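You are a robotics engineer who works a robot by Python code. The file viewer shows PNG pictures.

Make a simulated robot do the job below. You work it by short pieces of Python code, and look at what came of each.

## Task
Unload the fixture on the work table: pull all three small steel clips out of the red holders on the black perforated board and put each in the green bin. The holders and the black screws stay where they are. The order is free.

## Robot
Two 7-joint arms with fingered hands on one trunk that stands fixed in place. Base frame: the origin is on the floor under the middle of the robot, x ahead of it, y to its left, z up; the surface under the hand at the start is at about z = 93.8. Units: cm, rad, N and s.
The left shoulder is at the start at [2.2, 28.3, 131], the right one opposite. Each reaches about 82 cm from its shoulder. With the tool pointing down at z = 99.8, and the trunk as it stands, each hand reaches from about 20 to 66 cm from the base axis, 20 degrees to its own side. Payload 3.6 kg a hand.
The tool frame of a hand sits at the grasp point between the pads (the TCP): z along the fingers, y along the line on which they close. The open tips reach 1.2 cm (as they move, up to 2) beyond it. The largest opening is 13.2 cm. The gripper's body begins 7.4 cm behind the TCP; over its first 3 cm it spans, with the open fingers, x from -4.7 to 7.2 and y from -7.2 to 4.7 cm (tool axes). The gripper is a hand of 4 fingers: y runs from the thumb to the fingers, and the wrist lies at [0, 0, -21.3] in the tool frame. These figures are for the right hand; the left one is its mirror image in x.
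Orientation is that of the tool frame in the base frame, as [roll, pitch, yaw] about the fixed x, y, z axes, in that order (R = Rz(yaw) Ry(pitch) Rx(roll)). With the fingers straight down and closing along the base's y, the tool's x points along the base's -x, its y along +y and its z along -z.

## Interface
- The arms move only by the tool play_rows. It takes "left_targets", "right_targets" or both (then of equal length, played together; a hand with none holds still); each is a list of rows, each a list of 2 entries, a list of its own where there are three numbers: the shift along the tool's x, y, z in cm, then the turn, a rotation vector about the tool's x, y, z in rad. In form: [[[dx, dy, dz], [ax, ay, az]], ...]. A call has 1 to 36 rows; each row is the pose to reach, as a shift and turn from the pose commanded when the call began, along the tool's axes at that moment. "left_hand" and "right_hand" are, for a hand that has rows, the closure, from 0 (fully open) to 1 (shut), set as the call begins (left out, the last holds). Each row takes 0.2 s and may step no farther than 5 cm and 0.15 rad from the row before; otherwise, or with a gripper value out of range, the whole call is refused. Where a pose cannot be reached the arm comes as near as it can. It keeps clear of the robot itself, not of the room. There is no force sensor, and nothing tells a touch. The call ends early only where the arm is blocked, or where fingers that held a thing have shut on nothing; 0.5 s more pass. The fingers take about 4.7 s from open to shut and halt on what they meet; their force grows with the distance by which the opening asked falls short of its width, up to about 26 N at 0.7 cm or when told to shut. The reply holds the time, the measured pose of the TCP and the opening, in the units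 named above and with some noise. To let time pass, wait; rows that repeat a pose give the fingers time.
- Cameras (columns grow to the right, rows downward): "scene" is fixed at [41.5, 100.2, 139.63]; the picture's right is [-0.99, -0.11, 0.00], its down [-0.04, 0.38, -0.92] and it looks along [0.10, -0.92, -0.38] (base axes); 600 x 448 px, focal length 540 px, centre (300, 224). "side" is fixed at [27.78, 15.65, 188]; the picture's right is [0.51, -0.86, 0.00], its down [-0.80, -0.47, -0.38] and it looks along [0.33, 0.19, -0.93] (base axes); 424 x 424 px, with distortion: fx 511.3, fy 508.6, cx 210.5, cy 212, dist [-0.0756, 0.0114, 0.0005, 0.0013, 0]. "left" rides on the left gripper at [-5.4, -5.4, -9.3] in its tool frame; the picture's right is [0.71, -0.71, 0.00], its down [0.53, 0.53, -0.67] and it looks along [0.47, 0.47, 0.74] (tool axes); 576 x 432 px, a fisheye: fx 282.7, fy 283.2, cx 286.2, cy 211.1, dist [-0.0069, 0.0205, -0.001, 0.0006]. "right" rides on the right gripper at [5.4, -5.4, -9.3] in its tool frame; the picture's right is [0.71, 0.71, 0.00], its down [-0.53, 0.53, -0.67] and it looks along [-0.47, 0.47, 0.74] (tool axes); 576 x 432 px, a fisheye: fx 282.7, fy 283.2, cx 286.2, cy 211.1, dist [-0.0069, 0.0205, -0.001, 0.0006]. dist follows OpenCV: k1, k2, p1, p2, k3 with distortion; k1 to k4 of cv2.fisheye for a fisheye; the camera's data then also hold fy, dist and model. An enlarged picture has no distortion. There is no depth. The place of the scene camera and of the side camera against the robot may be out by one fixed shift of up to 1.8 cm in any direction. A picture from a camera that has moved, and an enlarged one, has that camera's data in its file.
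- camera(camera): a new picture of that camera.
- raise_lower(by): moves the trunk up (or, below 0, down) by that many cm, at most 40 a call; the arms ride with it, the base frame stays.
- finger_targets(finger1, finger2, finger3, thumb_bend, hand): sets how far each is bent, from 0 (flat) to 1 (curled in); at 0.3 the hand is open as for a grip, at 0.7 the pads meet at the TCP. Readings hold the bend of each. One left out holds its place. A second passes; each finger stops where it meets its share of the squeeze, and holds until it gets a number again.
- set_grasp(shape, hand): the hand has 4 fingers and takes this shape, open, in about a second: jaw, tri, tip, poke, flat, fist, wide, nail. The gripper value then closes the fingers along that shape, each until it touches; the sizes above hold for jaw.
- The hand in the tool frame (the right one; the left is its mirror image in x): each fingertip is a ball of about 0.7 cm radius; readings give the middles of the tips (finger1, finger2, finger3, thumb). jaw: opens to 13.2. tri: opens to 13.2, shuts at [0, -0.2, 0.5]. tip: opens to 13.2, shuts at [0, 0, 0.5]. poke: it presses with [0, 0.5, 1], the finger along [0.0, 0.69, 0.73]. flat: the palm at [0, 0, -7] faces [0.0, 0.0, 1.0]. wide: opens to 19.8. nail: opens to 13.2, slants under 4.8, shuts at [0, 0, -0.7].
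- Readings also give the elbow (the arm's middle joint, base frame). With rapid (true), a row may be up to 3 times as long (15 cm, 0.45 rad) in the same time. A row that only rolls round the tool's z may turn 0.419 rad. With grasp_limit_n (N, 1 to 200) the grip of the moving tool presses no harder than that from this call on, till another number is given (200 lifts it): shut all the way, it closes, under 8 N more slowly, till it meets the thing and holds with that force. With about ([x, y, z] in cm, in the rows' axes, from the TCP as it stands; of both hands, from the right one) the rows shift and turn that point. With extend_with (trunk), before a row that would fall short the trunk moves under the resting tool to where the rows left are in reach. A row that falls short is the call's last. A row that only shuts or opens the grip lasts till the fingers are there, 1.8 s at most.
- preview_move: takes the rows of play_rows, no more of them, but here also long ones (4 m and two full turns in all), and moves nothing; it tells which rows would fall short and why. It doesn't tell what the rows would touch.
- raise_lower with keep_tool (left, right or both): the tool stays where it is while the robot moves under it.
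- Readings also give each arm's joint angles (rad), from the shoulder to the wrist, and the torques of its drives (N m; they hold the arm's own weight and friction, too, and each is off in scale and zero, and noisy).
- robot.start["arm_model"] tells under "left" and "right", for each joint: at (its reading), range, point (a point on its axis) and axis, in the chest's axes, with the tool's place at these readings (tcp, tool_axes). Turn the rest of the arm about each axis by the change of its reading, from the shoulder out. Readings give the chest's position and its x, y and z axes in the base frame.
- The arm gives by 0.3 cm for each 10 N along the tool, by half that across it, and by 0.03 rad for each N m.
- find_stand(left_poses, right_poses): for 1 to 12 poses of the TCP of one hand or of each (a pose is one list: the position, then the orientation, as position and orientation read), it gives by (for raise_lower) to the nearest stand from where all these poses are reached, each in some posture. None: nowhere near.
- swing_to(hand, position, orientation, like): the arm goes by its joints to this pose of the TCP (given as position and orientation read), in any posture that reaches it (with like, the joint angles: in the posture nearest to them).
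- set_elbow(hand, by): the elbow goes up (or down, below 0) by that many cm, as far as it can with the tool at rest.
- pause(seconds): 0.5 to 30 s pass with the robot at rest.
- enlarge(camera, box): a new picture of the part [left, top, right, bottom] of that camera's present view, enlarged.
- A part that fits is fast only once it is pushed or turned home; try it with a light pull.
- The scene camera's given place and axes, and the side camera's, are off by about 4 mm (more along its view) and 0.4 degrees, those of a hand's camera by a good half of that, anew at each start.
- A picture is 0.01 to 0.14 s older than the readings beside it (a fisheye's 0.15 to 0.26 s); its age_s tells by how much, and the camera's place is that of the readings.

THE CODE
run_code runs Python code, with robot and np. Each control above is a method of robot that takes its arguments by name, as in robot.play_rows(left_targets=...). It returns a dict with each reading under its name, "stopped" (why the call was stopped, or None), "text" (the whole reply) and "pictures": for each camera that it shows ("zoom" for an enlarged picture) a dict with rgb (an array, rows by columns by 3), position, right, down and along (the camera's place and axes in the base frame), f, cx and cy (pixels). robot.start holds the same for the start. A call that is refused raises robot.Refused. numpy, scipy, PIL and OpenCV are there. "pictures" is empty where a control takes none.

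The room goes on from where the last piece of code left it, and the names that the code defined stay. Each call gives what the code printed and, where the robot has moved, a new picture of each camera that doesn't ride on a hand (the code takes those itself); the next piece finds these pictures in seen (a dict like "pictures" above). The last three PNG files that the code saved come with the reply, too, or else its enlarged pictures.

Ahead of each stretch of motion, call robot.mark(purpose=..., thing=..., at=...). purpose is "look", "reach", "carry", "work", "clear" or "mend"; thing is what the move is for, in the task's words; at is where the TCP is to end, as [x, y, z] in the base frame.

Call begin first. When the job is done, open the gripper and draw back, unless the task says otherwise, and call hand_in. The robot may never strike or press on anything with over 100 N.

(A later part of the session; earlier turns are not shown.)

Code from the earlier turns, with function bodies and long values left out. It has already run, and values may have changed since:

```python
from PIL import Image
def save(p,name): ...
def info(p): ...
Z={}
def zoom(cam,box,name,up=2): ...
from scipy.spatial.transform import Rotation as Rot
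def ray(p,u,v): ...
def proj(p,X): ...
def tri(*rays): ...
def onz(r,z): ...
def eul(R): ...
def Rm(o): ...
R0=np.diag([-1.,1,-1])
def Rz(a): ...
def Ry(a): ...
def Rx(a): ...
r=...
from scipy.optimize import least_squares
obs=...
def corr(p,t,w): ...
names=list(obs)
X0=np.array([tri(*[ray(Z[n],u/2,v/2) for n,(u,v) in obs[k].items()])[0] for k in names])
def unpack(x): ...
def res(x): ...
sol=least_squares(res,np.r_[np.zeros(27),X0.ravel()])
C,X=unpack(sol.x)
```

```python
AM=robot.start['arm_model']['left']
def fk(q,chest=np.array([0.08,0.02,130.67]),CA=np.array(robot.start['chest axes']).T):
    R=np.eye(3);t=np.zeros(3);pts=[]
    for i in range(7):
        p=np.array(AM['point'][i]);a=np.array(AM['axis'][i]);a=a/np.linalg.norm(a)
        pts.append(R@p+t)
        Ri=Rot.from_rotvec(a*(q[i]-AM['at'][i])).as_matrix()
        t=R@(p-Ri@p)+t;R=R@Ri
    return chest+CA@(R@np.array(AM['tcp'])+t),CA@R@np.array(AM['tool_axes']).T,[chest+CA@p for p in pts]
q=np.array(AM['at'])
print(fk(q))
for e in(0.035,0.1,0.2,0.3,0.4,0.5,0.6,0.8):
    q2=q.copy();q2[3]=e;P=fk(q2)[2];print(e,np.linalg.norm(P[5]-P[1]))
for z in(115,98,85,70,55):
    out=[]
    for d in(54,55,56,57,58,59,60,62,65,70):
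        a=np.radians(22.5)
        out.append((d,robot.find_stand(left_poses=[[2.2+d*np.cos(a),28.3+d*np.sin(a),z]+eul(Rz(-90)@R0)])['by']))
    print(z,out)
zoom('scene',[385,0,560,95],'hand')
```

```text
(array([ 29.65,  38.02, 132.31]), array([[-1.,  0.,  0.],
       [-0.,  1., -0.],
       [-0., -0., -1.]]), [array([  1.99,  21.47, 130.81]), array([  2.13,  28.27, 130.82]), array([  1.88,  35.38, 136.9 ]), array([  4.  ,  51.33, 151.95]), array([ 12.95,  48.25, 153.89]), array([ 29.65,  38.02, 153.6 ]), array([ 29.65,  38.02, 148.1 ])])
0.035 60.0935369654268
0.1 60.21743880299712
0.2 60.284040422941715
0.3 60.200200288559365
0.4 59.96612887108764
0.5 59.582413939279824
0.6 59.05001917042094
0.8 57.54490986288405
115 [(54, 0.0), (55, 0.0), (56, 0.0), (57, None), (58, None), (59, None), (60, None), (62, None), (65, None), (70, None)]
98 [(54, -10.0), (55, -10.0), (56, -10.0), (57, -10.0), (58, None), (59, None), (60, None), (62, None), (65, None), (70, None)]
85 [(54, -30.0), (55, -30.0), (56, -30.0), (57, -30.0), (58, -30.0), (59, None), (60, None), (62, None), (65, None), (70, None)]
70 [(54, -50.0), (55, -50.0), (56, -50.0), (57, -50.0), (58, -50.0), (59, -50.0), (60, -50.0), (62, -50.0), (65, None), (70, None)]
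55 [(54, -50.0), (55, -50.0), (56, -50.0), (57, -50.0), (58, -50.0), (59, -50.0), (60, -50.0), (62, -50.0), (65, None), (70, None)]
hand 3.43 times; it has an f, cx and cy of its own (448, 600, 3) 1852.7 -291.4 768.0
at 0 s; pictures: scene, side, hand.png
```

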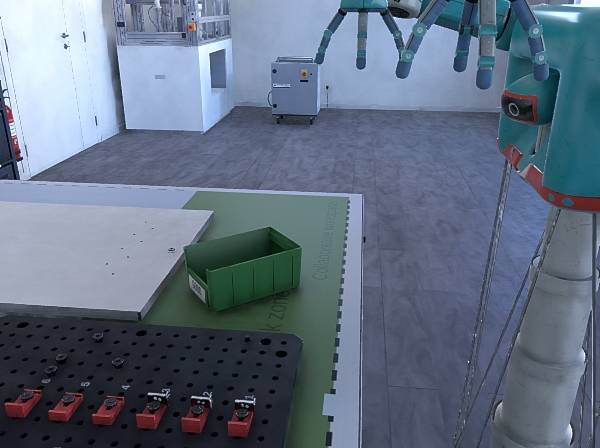

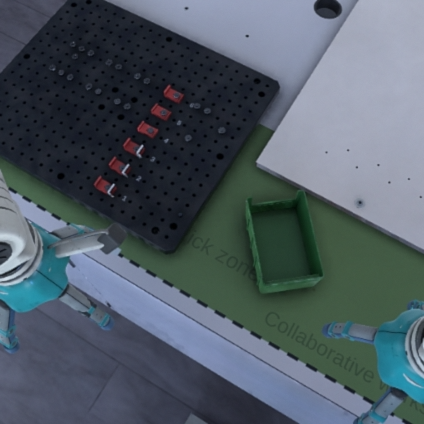

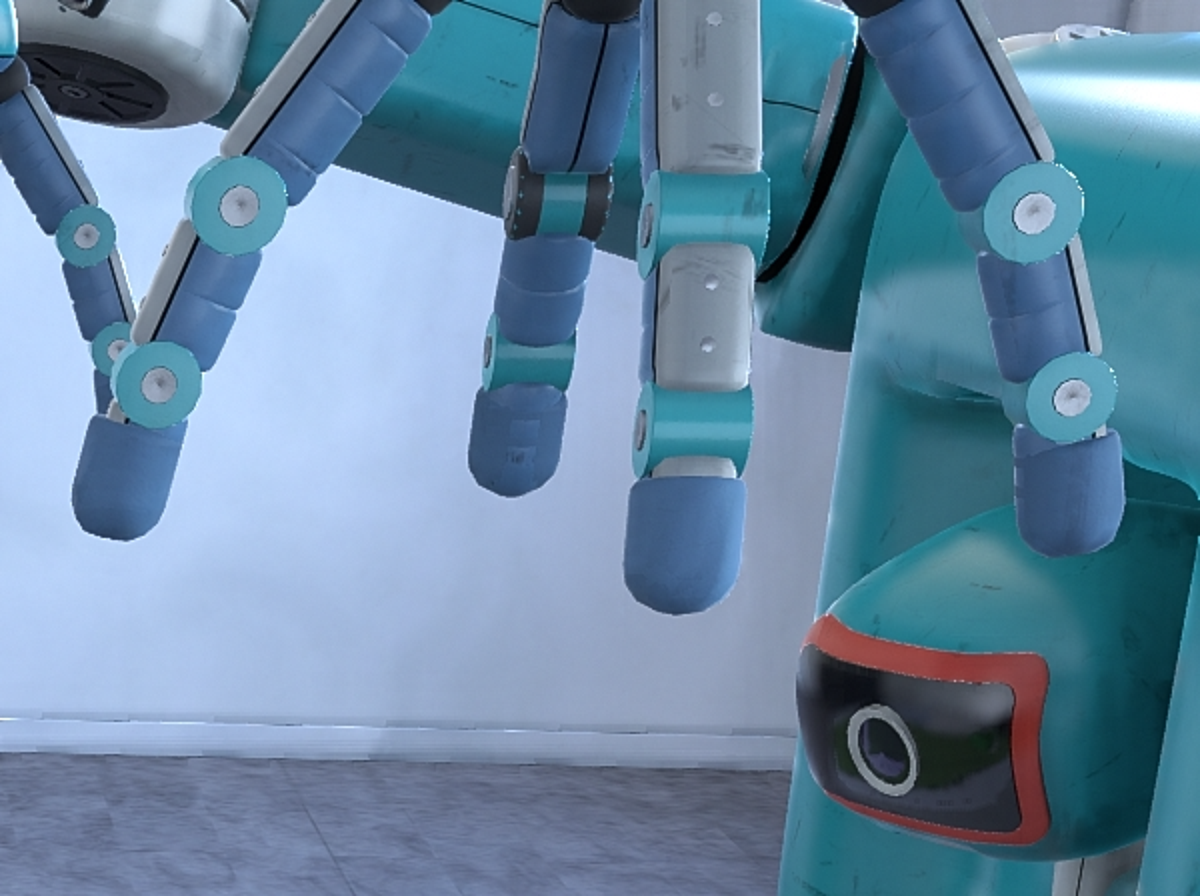

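```python
cmd={'p':np.array([29.9,37.96,132.2]),'R':R0.copy()}
last={}
def show(r):
    last.update(r)
    print({k:r[k] for k in('stopped','t','left_position','left_orientation','left_finger_gap','left_bend','left_fingertips','left_joint angles','left_joint torques','left_elbow','chest position') if k in r})
def rows_for(poses):
    return [[(cmd['R'].T@(p-cmd['p'])).tolist(),Rot.from_matrix(cmd['R'].T@R).as_rotvec().tolist()] for p,R in poses]
def slerp(Ra,Rb,s): return Ra@Rot.from_rotvec(s*Rot.from_matrix(Ra.T@Rb).as_rotvec()).as_matrix()
def ease(n): 
    u=np.arange(1,n+1)/n; return u*u*(3-2*u)
def bez(P,s):
    P=[np.array(p,float) for p in P]
    while len(P)>1: P=[a+(b-a)*s for a,b in zip(P,P[1:])]
    return P[0]
def curve(ctrl,R,n): return [(bez([cmd['p']]+ctrl,s),slerp(cmd['R'],R,s)) for s in ease(n)]
def play(poses,**kw):
    r=robot.play_rows(left_targets=rows_for(poses),**kw)
    cmd['p'],cmd['R']=np.array(poses[-1][0]),poses[-1][1]
    show(r);print('cmd',cmd['p'],'err',np.array(r['left_position'])-cmd['p'],np.degrees(Rot.from_matrix(Rm(r['left_orientation'])@cmd['R'].T).as_rotvec()))
    if r['stopped']: print(r['text'])
    return r
robot.mark(purpose='reach',thing='steel clip in holder 1',at=[51.7,53.3,97.7])
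r=robot.raise_lower(by=-12);print(r['text'])
```

```text
t: 2.0
left_position: [29.66, 38.02, 120.32]
left_orientation: [3.141, 0.001, 3.14]
left_finger_gap: 13.16
left_shape: jaw
left_bend: [0.3, 0.3, 0.3, 0.3]
left_fingertips: [[-7.34, -0.07, 0.52], [-0.04, 7.25, 0.55], [7.32, 0.03, 0.49], [0.01, -7.35, 0.51]]
left_joint angles: [0.086, 2.238, 0.342, 2.025, -0.799, 1.59, -0.986]
left_joint torques: [2.35, 6.16, 4.12, -2.56, -0.15, -0.22, -0.06]
left_elbow: [4.54, 51.98, 139.18]
right_position: [41.76, 2.2, 118.19]
right_orientation: [-3.141, -0.002, -3.14]
right_finger_gap: 13.19
right_shape: jaw
right_bend: [0.3, 0.3, 0.3, 0.3]
right_fingertips: [[7.21, 0.01, 0.4], [-0.05, 7.18, 0.53], [-7.26, 0.09, 0.52], [0.03, -7.27, 0.38]]
right_joint angles: [1.754, 0.295, -0.85, 1.309, 1.623, -2.012, -0.157]
right_joint torques: [14.64, 5.45, 3.51, 0.65, -0.06, -0.02, -0.05]
right_elbow: [34.59, -23.24, 127.32]
trunk travel left (down, up): [-46.5, 21.0]
chest position: [0.34, -0.02, 118.87]
chest axes: [[0.9998, 0.0, -0.0174], [0.0, 1.0, 0.0], [0.0174, 0.0, 0.9998]]
at 2 s; pictures: scene, side
```

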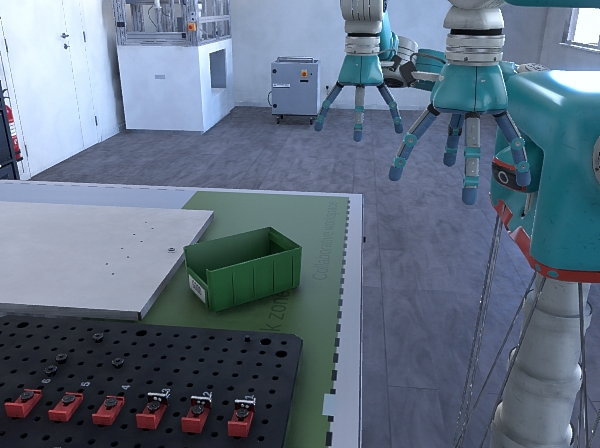

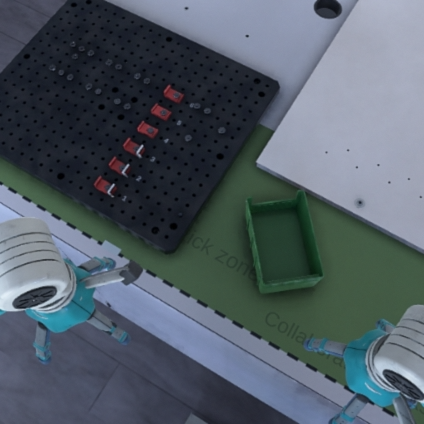

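```python
cmd={'p':np.array([29.7,38.0,120.3]),'R':R0.copy()}
def Rg(t,yaw=4): return Rz(yaw)@Ry(-t)@Rz(-90)@R0
print(Rg(15))
for t in(13,14,15,16,18,20):
    poses=[(np.array([51.7,53.3,103]),Rg(t)),(np.array([51.7,53.3,97.7]),Rg(t)),(np.array([61.7,53.3,97.7]),Rg(t)),(np.array([61.7,53.3,100]),Rg(t)),(np.array([56,21,105]),Rg(8,-35)),(np.array([58.5,21,96.2]),Rg(8,-35))]
    print(t,robot.preview_move(left_targets=rows_for(poses))['text'])
zoom('scene',[375,95,545,215],'hand')
```

```text
[[-0.07  0.96  0.26]
 [ 1.    0.07  0.02]
 [-0.    0.26 -0.97]]
13 left hand would fall short: row 1, 2, 3, 4, 5, 6 (row 1: joint 1, 7 at its end (1 is at the shoulder); short by 1.0 cm and 0.035 rad; another posture of the arm reaches the last pose; with extend_with the robot looks for a place from which the rows are in reach)
left fingertips at the last pose, as now bent (base frame): [[54.4, 15.0, 95.8], [64.5, 16.8, 96.8], [62.8, 26.9, 95.8], [52.6, 25.1, 94.8]]
14 left hand would fall short: row 1, 2, 3, 4, 5, 6 (row 1: joint 1, 7 at its end (1 is at the shoulder); short by 0.8 cm and 0.035 rad; another posture of the arm reaches the last pose; with extend_with the robot looks for a place from which the rows are in reach)
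left fingertips at the last pose, as now bent (base frame): [[54.4, 15.0, 95.8], [64.5, 16.8, 96.8], [62.8, 26.9, 95.8], [52.6, 25.1, 94.8]]
15 left hand would fall short: row 1, 2, 3, 4, 5, 6 (row 1: joint 1, 7 at its end (1 is at the shoulder); short by 0.7 cm and 0.035 rad; another posture of the arm reaches the last pose; with extend_with the robot looks for a place from which the rows are in reach)
left fingertips at the last pose, as now bent (base frame): [[54.4, 15.0, 95.8], [64.5, 16.8, 96.8], [62.8, 26.9, 95.8], [52.6, 25.1, 94.8]]
16 left hand would fall short: row 1, 2, 3, 4, 5, 6 (row 1: joint 1, 7 at its end (1 is at the shoulder); short by 0.5 cm and 0.017 rad; another posture of the arm reaches the last pose; with extend_with the robot looks for a place from which the rows are in reach)
left fingertips at the last pose, as now bent (base frame): [[54.4, 15.0, 95.8], [64.5, 16.8, 96.8], [62.8, 26.9, 95.8], [52.6, 25.1, 94.8]]
18 left hand would fall short: row 2, 3, 4, 5, 6 (row 2: joint 1, 7 at its end (1 is at the shoulder); short by 4.4 cm and 0.0 rad; another posture of the arm reaches the last pose; with extend_with the robot looks for a place from which the rows are in reach)
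left fingertips at the last pose, as now bent (base frame): [[54.4, 15.0, 95.8], [64.5, 16.8, 96.8], [62.8, 26.9, 95.8], [52.6, 25.1, 94.8]]
20 left hand would fall short: row 2, 3, 4, 5, 6 (row 2: joint 1, 7 at its end (1 is at the shoulder); short by 1.8 cm and 0.017 rad; another posture of the arm reaches the last pose; with extend_with the robot looks for a place from which the rows are in reach)
left fingertips at the last pose, as now bent (base frame): [[54.4, 15.0, 95.8], [64.5, 16.8, 96.8], [62.8, 26.9, 95.8], [52.6, 25.1, 94.8]]
hand 3.53 times; it has an f, cx and cy of its own (448, 600, 3) 1907.2 -264.7 467.5
at 2 s; pictures: scene, side, hand.png
```

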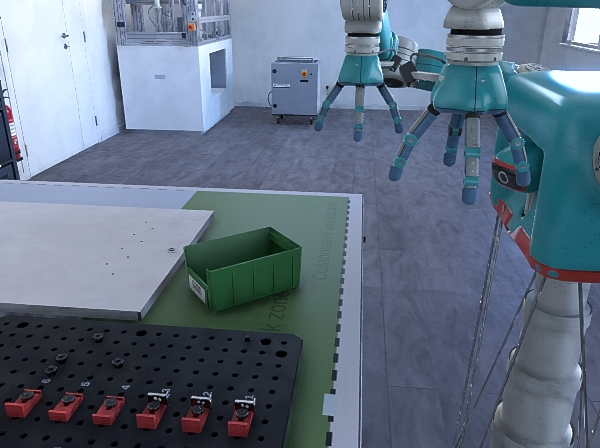

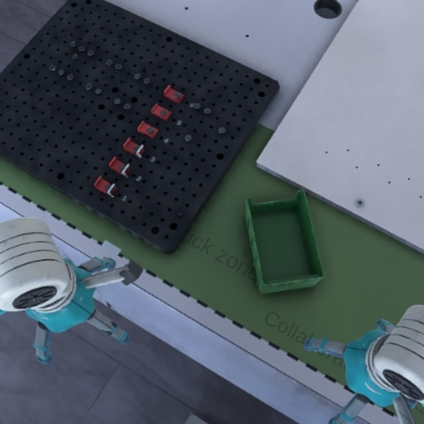

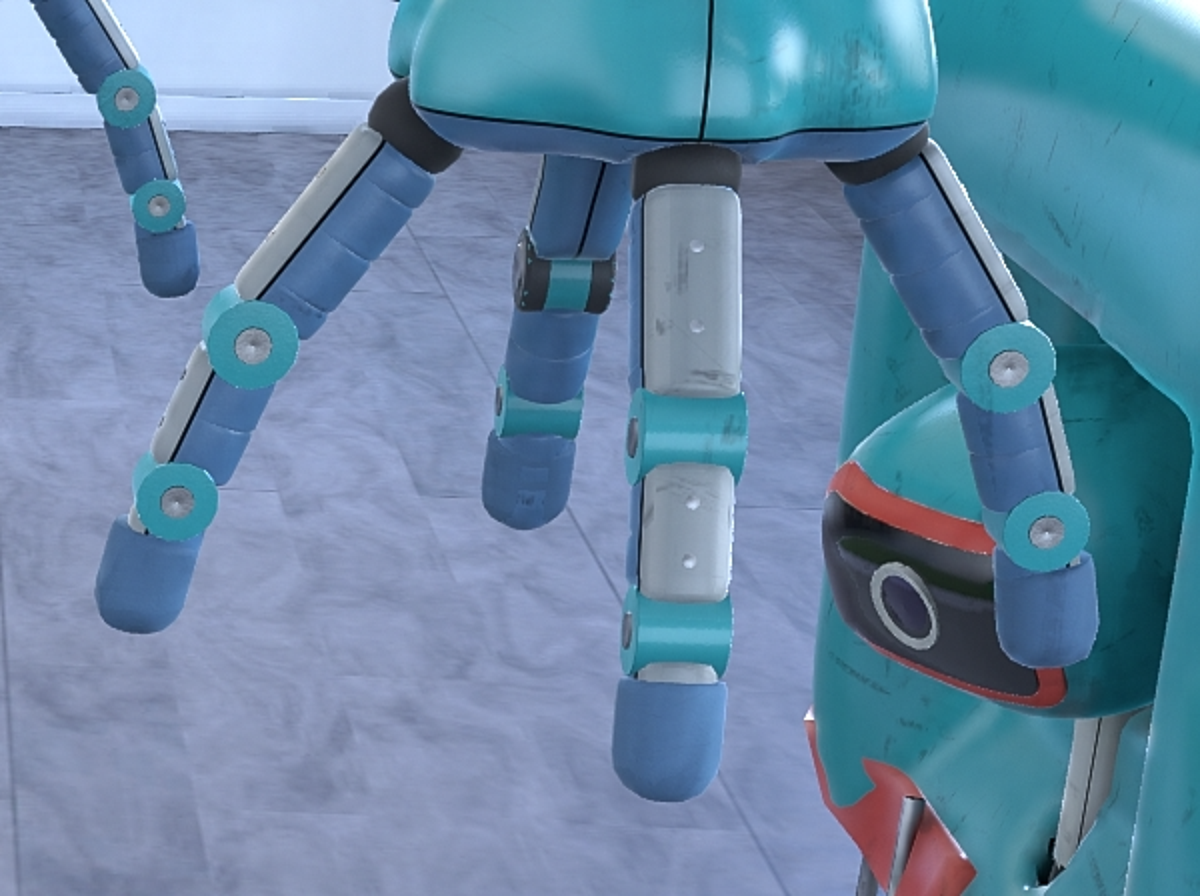

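```python
last.update(r)
def FK(q): return fk(q,np.array(last['chest position']),np.array(last['chest axes']).T)
qn=np.array(last['left_joint angles']);print(FK(qn)[0],FK(qn)[2][1])
lo,hi=np.array(AM['range']).T
def ik(p,R,q0,w=0.02):
    def f(q,w):
        P,Q,_=FK(q);return np.r_[P-p,30*Rot.from_matrix(Q@R.T).as_rotvec(),w*(q-q0)]
    s=least_squares(f,np.clip(q0,lo+.02,hi-.02),bounds=(lo+.01,hi-.01),args=(w,));return s.x,np.linalg.norm(s.fun[:6])
rng=np.random.default_rng(0)
def Rg(t,yaw=4,b=-90): return Rz(yaw)@Ry(-t)@Rz(b)@R0
for b in(-90,90):
    print(b);S=[]
    for i in range(25):
        q,e=ik(np.array([51.7,53.3,103]),Rg(15,4,b),rng.uniform(lo,hi))
        if e<.05:S.append(q)
    for q in sorted(S,key=lambda q:np.abs(q-qn).sum()):
        q3,e3=ik(np.array([61.7,53.3,97.7]),Rg(15,4,b),q);qb,eb=ik(np.array([58.5,21,96.2]),Rg(8,-35,b),q)
        print(q,FK(q)[2][3],'|',q3,round(e3,2),'|',qb,round(eb,2))
```

```text
[ 29.6   37.93 120.55] [  2.42  28.23 119.  ]
-90
[ 0.72  1.17 -0.23  1.41 -1.97  1.72 -2.93] [ 19.22  54.52 113.23] | [ 1.25  1.13 -1.22  0.93 -1.57  1.22 -2.99] 1.5 | [ 1.42  0.78 -1.33  1.25 -1.57  1.33 -2.99] 0.16
[ 1.02  1.46 -0.9   1.43 -1.59  1.37 -2.85] [ 17.48  56.14 122.01] | [ 1.25  1.13 -1.22  0.93 -1.57  1.22 -2.99] 1.5 | [ 1.42  0.78 -1.33  1.25 -1.57  1.33 -2.99] 0.16
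[ 1.63  1.52 -1.79  1.44 -1.3   1.08 -2.89] [ 17.87  54.61 129.23] | [ 1.25  1.13 -1.22  0.93 -1.57  1.22 -2.99] 1.5 | [ 1.42  0.78 -1.33  1.25 -1.57  1.33 -2.99] 0.16
[ 0.71  0.85  0.18  1.41  0.73 -2.    0.01] [ 22.73  49.52 106.96] | [ 1.02  0.75  0.01  0.76  0.58 -1.63 -0.17] 0.0 | [ 1.    0.34 -0.26  1.23  0.64 -1.93 -0.15] 0.0
[ 0.71  0.88  0.15  1.41  0.77 -1.98  0.03] [ 22.39  50.03 107.35] | [ 1.02  0.76 -0.02  0.76  0.61 -1.62 -0.16] 0.0 | [ 1.01  0.36 -0.29  1.23  0.68 -1.91 -0.13] 0.0
[ 0.7   1.05 -0.06  1.41  1.02 -1.83  0.15] [ 20.36  52.99 110.5 ] | [ 1.03  0.85 -0.26  0.76  0.84 -1.56 -0.09] 0.0 | [ 1.05  0.48 -0.49  1.23  0.89 -1.82 -0.03] 0.0
[ 0.7   1.09 -0.11  1.41  1.07 -1.8   0.18] [ 19.96  53.54 111.35] | [ 1.04  0.87 -0.31  0.76  0.89 -1.54 -0.08] 0.0 | [ 1.06  0.51 -0.53  1.23  0.94 -1.79 -0.01] 0.0
[ 0.93  1.41 -0.74  1.42  1.49 -1.43  0.29] [ 17.62  56.15 120.31] | [ 1.15  1.02 -0.87  0.77  1.36 -1.36  0.01] 0.0 | [ 1.25  0.71 -1.    1.24  1.34 -1.52  0.12] 0.0
[ 1.86  0.27  2.14  1.43 -1.61 -1.27 -1.25] [ 34.71  26.83 128.59] | [ 1.61  0.42  2.14  0.77 -1.62 -1.24 -0.82] 0.0 | [ 1.92 -0.28  2.29  1.24 -1.63 -1.28 -1.19] 0.0
[ 2.1   0.52  2.56  1.42 -2.07 -0.91 -1.13] [ 31.48  31.54 136.37] | [ 1.72  0.53  2.56  0.76 -2.07 -1.06 -0.76] 0.0 | [ 2.02 -0.17  2.56  1.23 -1.84 -1.12 -1.16] 0.0
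[1.44 0.15 1.52 1.44 2.06 1.76 2.  ] [ 35.23  27.28 115.81] | [1.4  0.35 1.56 0.77 2.1  1.48 2.38] 0.0 | [ 1.67 -0.39  1.79  1.25  1.84  1.53  1.98] 0.0
[2.1  0.52 2.56 1.42 1.07 0.91 2.01] [ 31.48  31.54 136.37] | [1.72 0.53 2.56 0.76 1.08 1.06 2.38] 0.0 | [ 2.02 -0.17  2.56  1.23  1.3   1.12  1.98] 0.0
[2.1  0.52 2.56 1.42 1.07 0.91 2.01] [ 31.48  31.54 136.37] | [1.72 0.53 2.56 0.76 1.08 1.06 2.38] 0.0 | [ 2.02 -0.17  2.56  1.23  1.3   1.12  1.98] 0.0
[2.1  0.52 2.56 1.42 1.07 0.91 2.01] [ 31.48  31.54 136.37] | [1.72 0.53 2.56 0.76 1.08 1.06 2.38] 0.0 | [ 2.02 -0.17  2.56  1.23  1.3   1.12  1.98] 0.0
90
[-1.14  2.47  0.71  1.24 -0.85  0.91  0.04] [ 18.96  49.76 132.82] | [-1.14  2.56  0.58  1.25 -0.74  0.67  0.02] 8.59 | [-1.14  2.56  1.01  1.78 -1.18  0.74  0.13] 14.74
[-1.14  2.47  0.71  1.24 -0.85  0.91  0.04] [ 18.96  49.76 132.82] | [-1.14  2.56  0.58  1.25 -0.74  0.67  0.02] 8.59 | [-1.14  2.56  1.01  1.78 -1.18  0.74  0.13] 14.74
[ 0.72  0.85  0.18  1.41 -2.42  2.    0.01] [ 22.75  49.49 106.95] | [ 1.02  0.75  0.01  0.76 -2.57  1.63 -0.17] 0.0 | [ 1.    0.34 -0.26  1.23 -2.5   1.93 -0.15] 0.0
[ 0.72  0.85  0.18  1.41 -2.42  2.    0.01] [ 22.75  49.49 106.95] | [ 1.02  0.75  0.01  0.76 -2.57  1.63 -0.17] 0.0 | [ 1.    0.34 -0.26  1.23 -2.5   1.93 -0.15] 0.0
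[ 1.24  1.51 -1.23  1.44 -1.47  1.25  0.28] [ 17.44  55.82 124.99] | [ 1.29  1.08 -1.26  0.77 -1.49  1.23  0.02] 0.0 | [ 1.42  0.78 -1.33  1.25 -1.56  1.33  0.14] 0.0
[ 1.26  1.51 -1.27  1.44 -1.46  1.24  0.28] [ 17.46  55.76 125.3 ] | [ 1.3   1.08 -1.29  0.77 -1.47  1.22  0.02] 0.0 | [ 1.44  0.78 -1.36  1.25 -1.54  1.32  0.14] 0.0
[ 1.42  1.52 -1.5   1.44 -1.39  1.17  0.27] [ 17.58  55.34 127.09] | [ 1.37  1.09 -1.47  0.77 -1.34  1.17  0.01] 0.0 | [ 1.52  0.79 -1.52  1.25 -1.43  1.23  0.13] 0.0
[ 1.85  1.48 -2.12  1.43 -1.17  0.98  0.21] [ 18.45  53.4  131.77] | [ 1.55  1.07 -1.95  0.77 -0.96  1.03 -0.06] 0.0 | [ 1.75  0.76 -1.94  1.24 -1.1   1.01  0.05] 0.0
[ 1.18  0.22  1.15  1.43  2.42  2.   -0.94] [ 33.4   31.11 109.47] | [ 1.26  0.38  1.19  0.77  2.46  1.6  -0.65] 0.0 | [ 1.22 -0.31  0.94  1.24  2.41  1.89 -0.94] 0.0
[ 1.85  0.27  2.12  1.43  1.55  1.29 -1.25] [ 34.8   26.71 128.2 ] | [ 1.61  0.41  2.13  0.77  1.54  1.24 -0.82] 0.0 | [ 1.9  -0.29  2.27  1.24  1.53  1.29 -1.19] 0.0
[ 2.1   0.52  2.56  1.42  1.07  0.91 -1.13] [ 31.48  31.53 136.37] | [ 1.72  0.53  2.56  0.76  1.08  1.06 -0.77] 0.0 | [ 2.02 -0.17  2.56  1.23  1.3   1.12 -1.16] 0.0
[ 2.04  0.44  2.43  1.42  1.23  1.02 -1.19] [ 32.68  29.7  134.35] | [ 1.7   0.5   2.44  0.76  1.21  1.11 -0.79] 0.0 | [ 2.02 -0.17  2.56  1.23  1.3   1.12 -1.16] 0.0
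[ 1.11  1.48 -1.05  1.43  1.61 -1.31 -2.85] [ 17.42  56.05 123.38] | [ 1.25  1.13 -1.22  0.93  1.57 -1.22 -2.99] 1.48 | [ 1.42  0.78 -1.33  1.25  1.57 -1.33 -2.99] 0.14
[ 1.77  0.22  1.99  1.43 -1.48 -1.4   1.9 ] [ 35.28  26.16 125.44] | [ 1.56  0.39  2.    0.77 -1.48 -1.3   2.32] 0.0 | [ 1.82 -0.34  2.09  1.24 -1.48 -1.39  1.95] 0.0
[ 1.82  1.49 -2.07  1.43  1.95 -1.   -2.93] [ 18.33  53.62 131.37] | [ 1.25  1.13 -1.22  0.93  1.57 -1.22 -2.99] 1.48 | [ 1.42  0.78 -1.33  1.25  1.57 -1.33 -2.99] 0.14
at 2 s; pictures: none, as the robot has not moved
```

```python
def Rg(t,yaw=4,b=90): return Rz(yaw)@Ry(-t)@Rz(b)@R0
t=15
poses=[(np.array([51.7,53.3,103]),Rg(t)),(np.array([51.7,53.3,97.7]),Rg(t)),(np.array([61.7,53.3,97.7]),Rg(t)),(np.array([61.7,53.3,100]),Rg(t)),(np.array([56,21,105]),Rg(8,-35)),(np.array([58.5,21,96.2]),Rg(8,-35))]
print(t,robot.preview_move(left_targets=rows_for(poses))['text'])
qh,e=ik(np.array([51.7,53.3,103]),Rg(15),np.array([1.0,1.46,-.9,1.43,-1.59,1.37,.28]));print(qh,e)
for s in np.linspace(0,1,11):
    P,Q,pts=FK(qn+(qh-qn)*s);print(P,Q[:,2],pts[3])
```

```text
15 left hand would fall short: row 3, 4, 5, 6 (row 3: joint 1, 2 at its end (1 is at the shoulder); short by 10.2 cm and 0.0 rad; another posture of the arm reaches the last pose; with extend_with the robot looks for a place from which the rows are in reach)
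left fingertips at the last pose, as now bent (base frame): [[62.8, 26.9, 95.8], [52.6, 25.1, 94.8], [54.4, 15.0, 95.8], [64.5, 16.8, 96.8]]
[ 1.02  1.45 -0.89  1.43 -1.59  1.37  0.29] 3.8600259726046516e-07
[ 29.6   37.93 120.55] [ 0. -0. -1.] [  4.46  52.08 139.22]
[ 31.85  41.04 120.45] [ 0.08 -0.05 -1.  ] [  4.03  53.72 137.18]
[ 33.96  44.08 119.81] [ 0.15 -0.08 -0.99] [  4.03  55.14 135.02]
[ 36.01  46.89 118.6 ] [ 0.2  -0.1  -0.97] [  4.49  56.33 132.8 ]
[ 38.06  49.32 116.89] [ 0.24 -0.12 -0.96] [  5.38  57.26 130.62]
[ 40.17  51.26 114.75] [ 0.26 -0.12 -0.96] [  6.68  57.88 128.54]
[ 42.35  52.65 112.33] [ 0.27 -0.12 -0.95] [  8.35  58.2  126.63]
[ 44.61  53.49 109.78] [ 0.28 -0.1  -0.96] [ 10.33  58.19 124.97]
[ 46.93  53.82 107.27] [ 0.27 -0.08 -0.96] [ 12.57  57.84 123.6 ]
[ 49.3   53.72 104.96] [ 0.27 -0.04 -0.96] [ 14.98  57.16 122.56]
[ 51.7  53.3 103. ] [ 0.26  0.02 -0.97] [ 17.49  56.15 121.9 ]
at 2 s; pictures: scene, side
```

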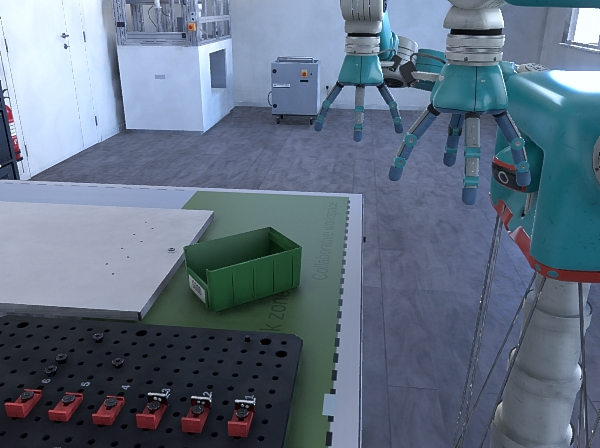

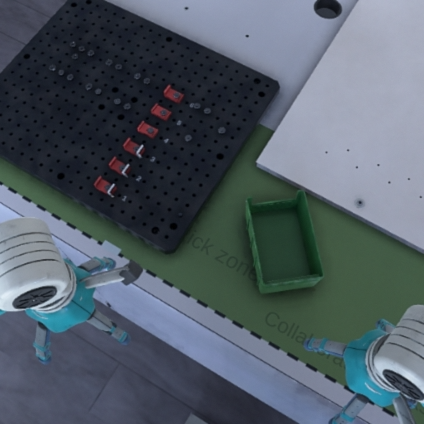

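```python
ph=np.array([51.3,53.3,105.])
qh,e=ik(ph,Rg(15),qh)
robot.mark(purpose='reach',thing='steel clip in holder 1',at=[51.7,53.3,97.7])
r=robot.swing_to(hand='left',position=ph.tolist(),orientation=eul(Rg(15)),like=qh.tolist());show(r)
cmd={'p':ph,'R':Rg(15)}
print(np.degrees(Rot.from_matrix(Rm(r['left_orientation'])@cmd['R'].T).as_rotvec()))
def cam(c,name,up=2):
    p=robot.camera(camera=c)['pictures'][c];Z[name]=p
    im=Image.fromarray(p['rgb']); im=im.resize((im.width*up,im.height*up),Image.BICUBIC); im.save(name+'.png');return p
p=cam('left','L1');print(proj(p,np.array([[53.05,53.5,97.7],[58.05,53.5,97.7]])))
```

```text
{'stopped': None, 't': 5.4, 'left_position': [51.27, 53.31, 104.96], 'left_orientation': [-2.878, 0.003, -1.499], 'left_finger_gap': 13.16, 'left_bend': [0.3, 0.3, 0.3, 0.3], 'left_fingertips': [[-7.34, -0.07, 0.52], [-0.04, 7.25, 0.55], [7.32, 0.03, 0.49], [0.01, -7.35, 0.51]], 'left_joint angles': [1.044, 1.485, -0.878, 1.452, -1.571, 1.41, 0.297], 'left_joint torques': [6.83, 6.83, 6.16, -0.13, -0.16, -0.33, -0.1], 'left_elbow': [17.09, 56.4, 123.01], 'chest position': [0.39, -0.02, 118.89]}
[ 0.18 -0.09  0.11]
[[281.91 125.19]
 [338.49  75.24]]
at 5 s; pictures: scene, side, L1.png
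```

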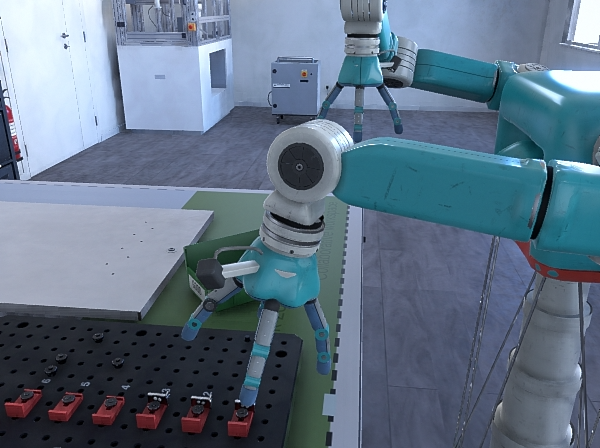

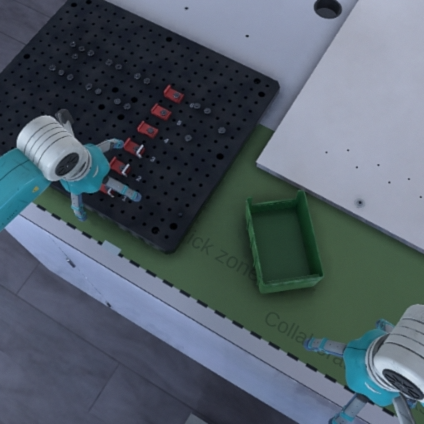

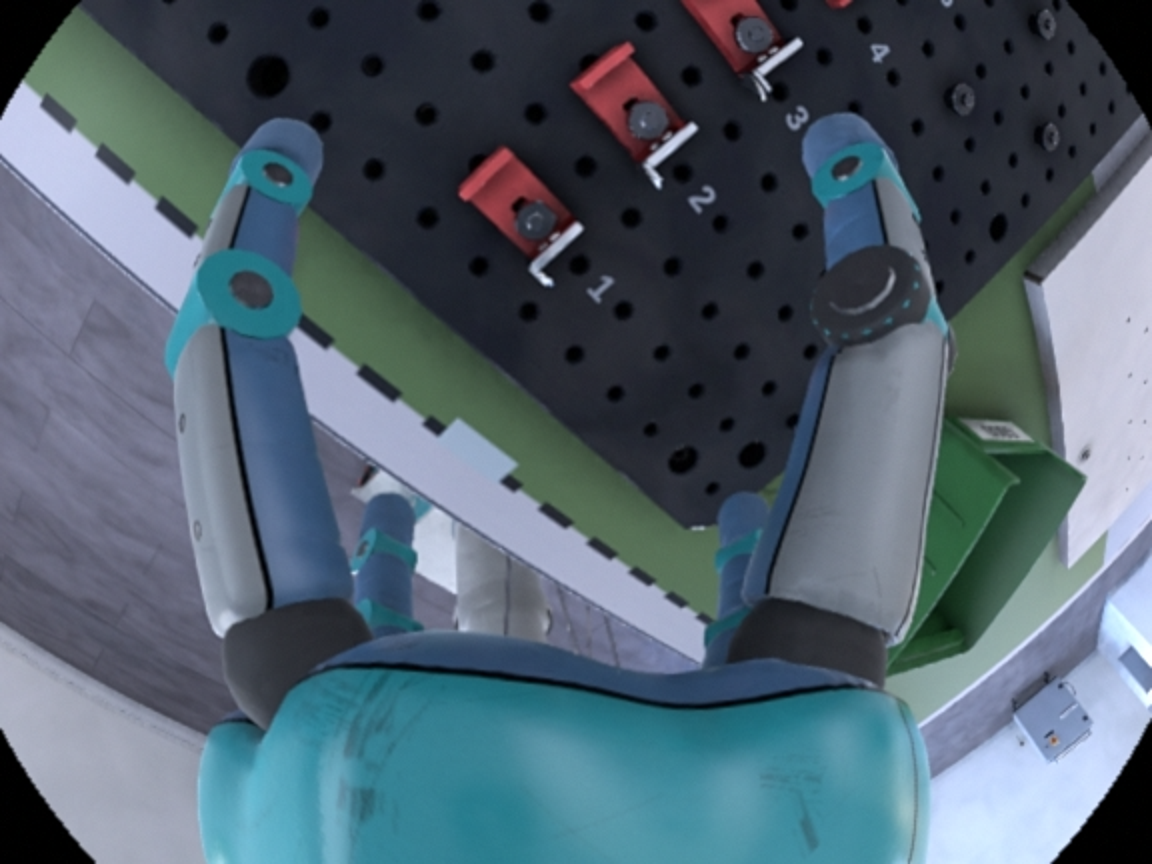

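```python
POSE={}
def keep(n): POSE[n]=dict(p=np.array(last['left_position']),R=Rm(last['left_orientation']),cp=cmd['p'].copy(),cR=cmd['R'].copy(),tips=np.array(last['left_fingertips']))
zoom('left',[215,5,415,205],'l1');keep('l1')
r=play(curve([[51.6,53.3,101.2]],Rg(15),7),left_hand=0.35)
p=cam('left','L2')
```

```text
l1 2.14 times; it has an f, cx and cy of its own (576, 576, 3) 606.0 199.0 589.0
{'stopped': None, 't': 7.1, 'left_position': [51.49, 53.31, 101.24], 'left_orientation': [-2.878, 0.003, -1.499], 'left_finger_gap': 8.48, 'left_bend': [0.44, 0.44, 0.44, 0.45], 'left_fingertips': [[-4.91, 0.01, 0.49], [-0.02, 4.94, 0.46], [4.91, -0.05, 0.51], [0.0, -4.95, 0.47]], 'left_joint angles': [0.979, 1.461, -0.897, 1.457, -1.599, 1.33, 0.305], 'left_joint torques': [6.49, 7.7, 6.11, 0.09, -0.12, -0.31, -0.11], 'left_elbow': [17.26, 56.39, 121.47], 'chest position': [0.39, -0.01, 118.89]}
cmd [ 51.6  53.3 101.2] err [-0.11  0.01  0.04] [ 0.18 -0.09  0.11]
at 7 s; pictures: scene, side, l1.png, L2.png
```

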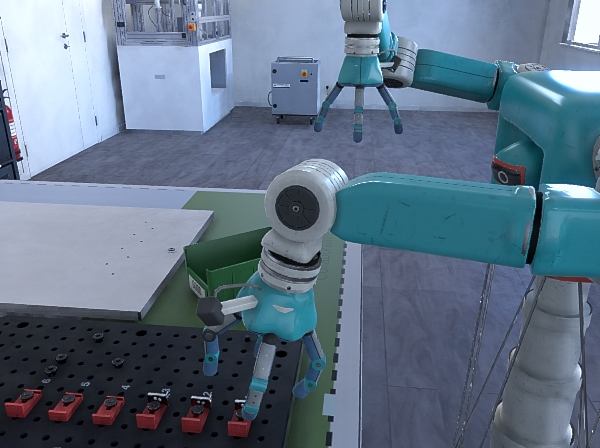

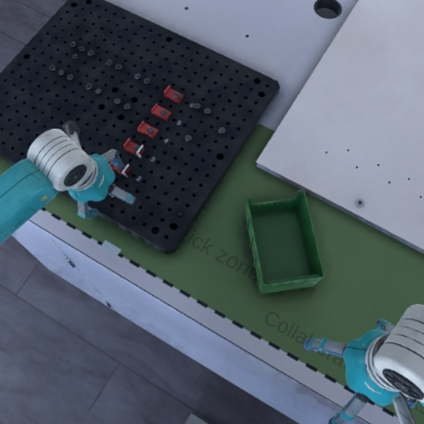

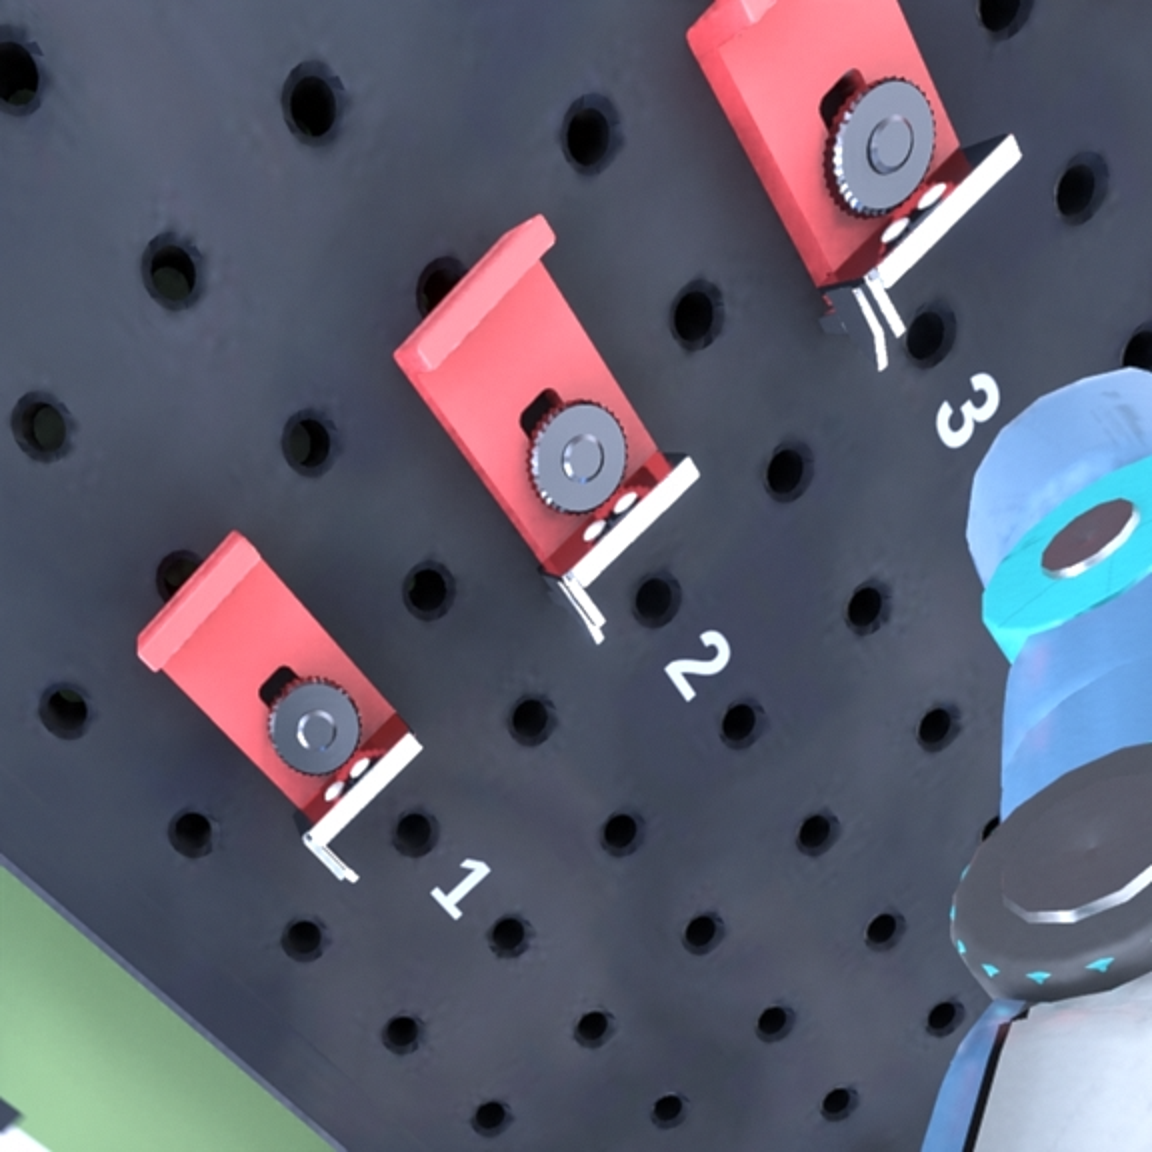

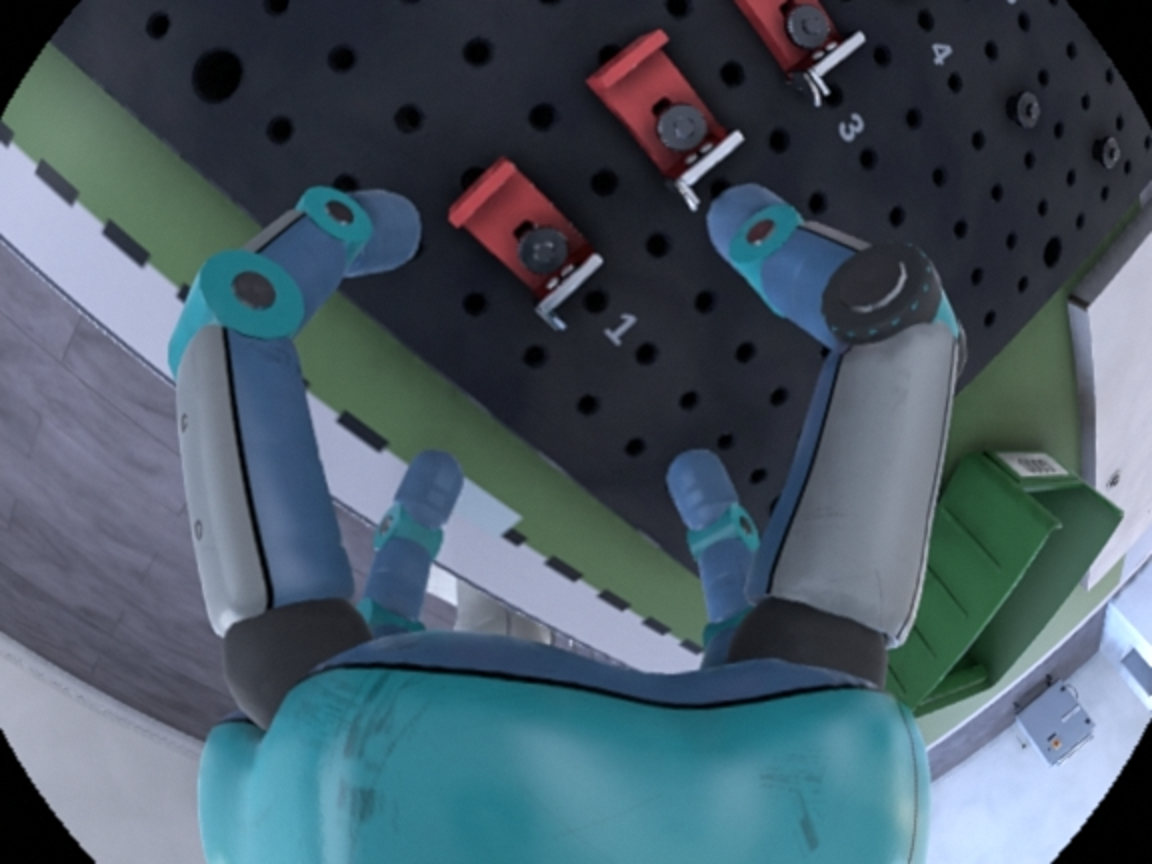

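```python
zoom('left',[215,5,445,205],'l2');keep('l2')
r=robot.finger_targets(hand='left',finger2=0.78,thumb_bend=0.5);show(r)
p=cam('left','L3')
zoom('scene',[190,340,320,440],'s4')
```

```text
l2 1.84 times; it has an f, cx and cy of its own (576, 576, 3) 521.3 164.4 559.9
{'stopped': None, 't': 8.4, 'left_position': [51.5, 53.31, 101.26], 'left_orientation': [-2.878, 0.001, -1.499], 'left_finger_gap': 4.83, 'left_bend': [0.44, 0.66, 0.44, 0.5], 'left_fingertips': [[-5.08, -0.05, 0.6], [-0.03, 1.44, 0.44], [4.97, -0.05, 0.54], [0.0, -3.98, 0.49]], 'left_joint angles': [0.979, 1.461, -0.897, 1.457, -1.599, 1.33, 0.305], 'left_joint torques': [6.79, 7.84, 6.19, 0.04, -0.09, -0.24, -0.06], 'left_elbow': [17.26, 56.39, 121.47], 'chest position': [0.39, -0.01, 118.89]}
s4 4.48 times; it has an f, cx and cy of its own (448, 600, 3) 2420.8 501.6 -519.7
at 8 s; pictures: scene, side, l2.png, L3.png, s4.png
```

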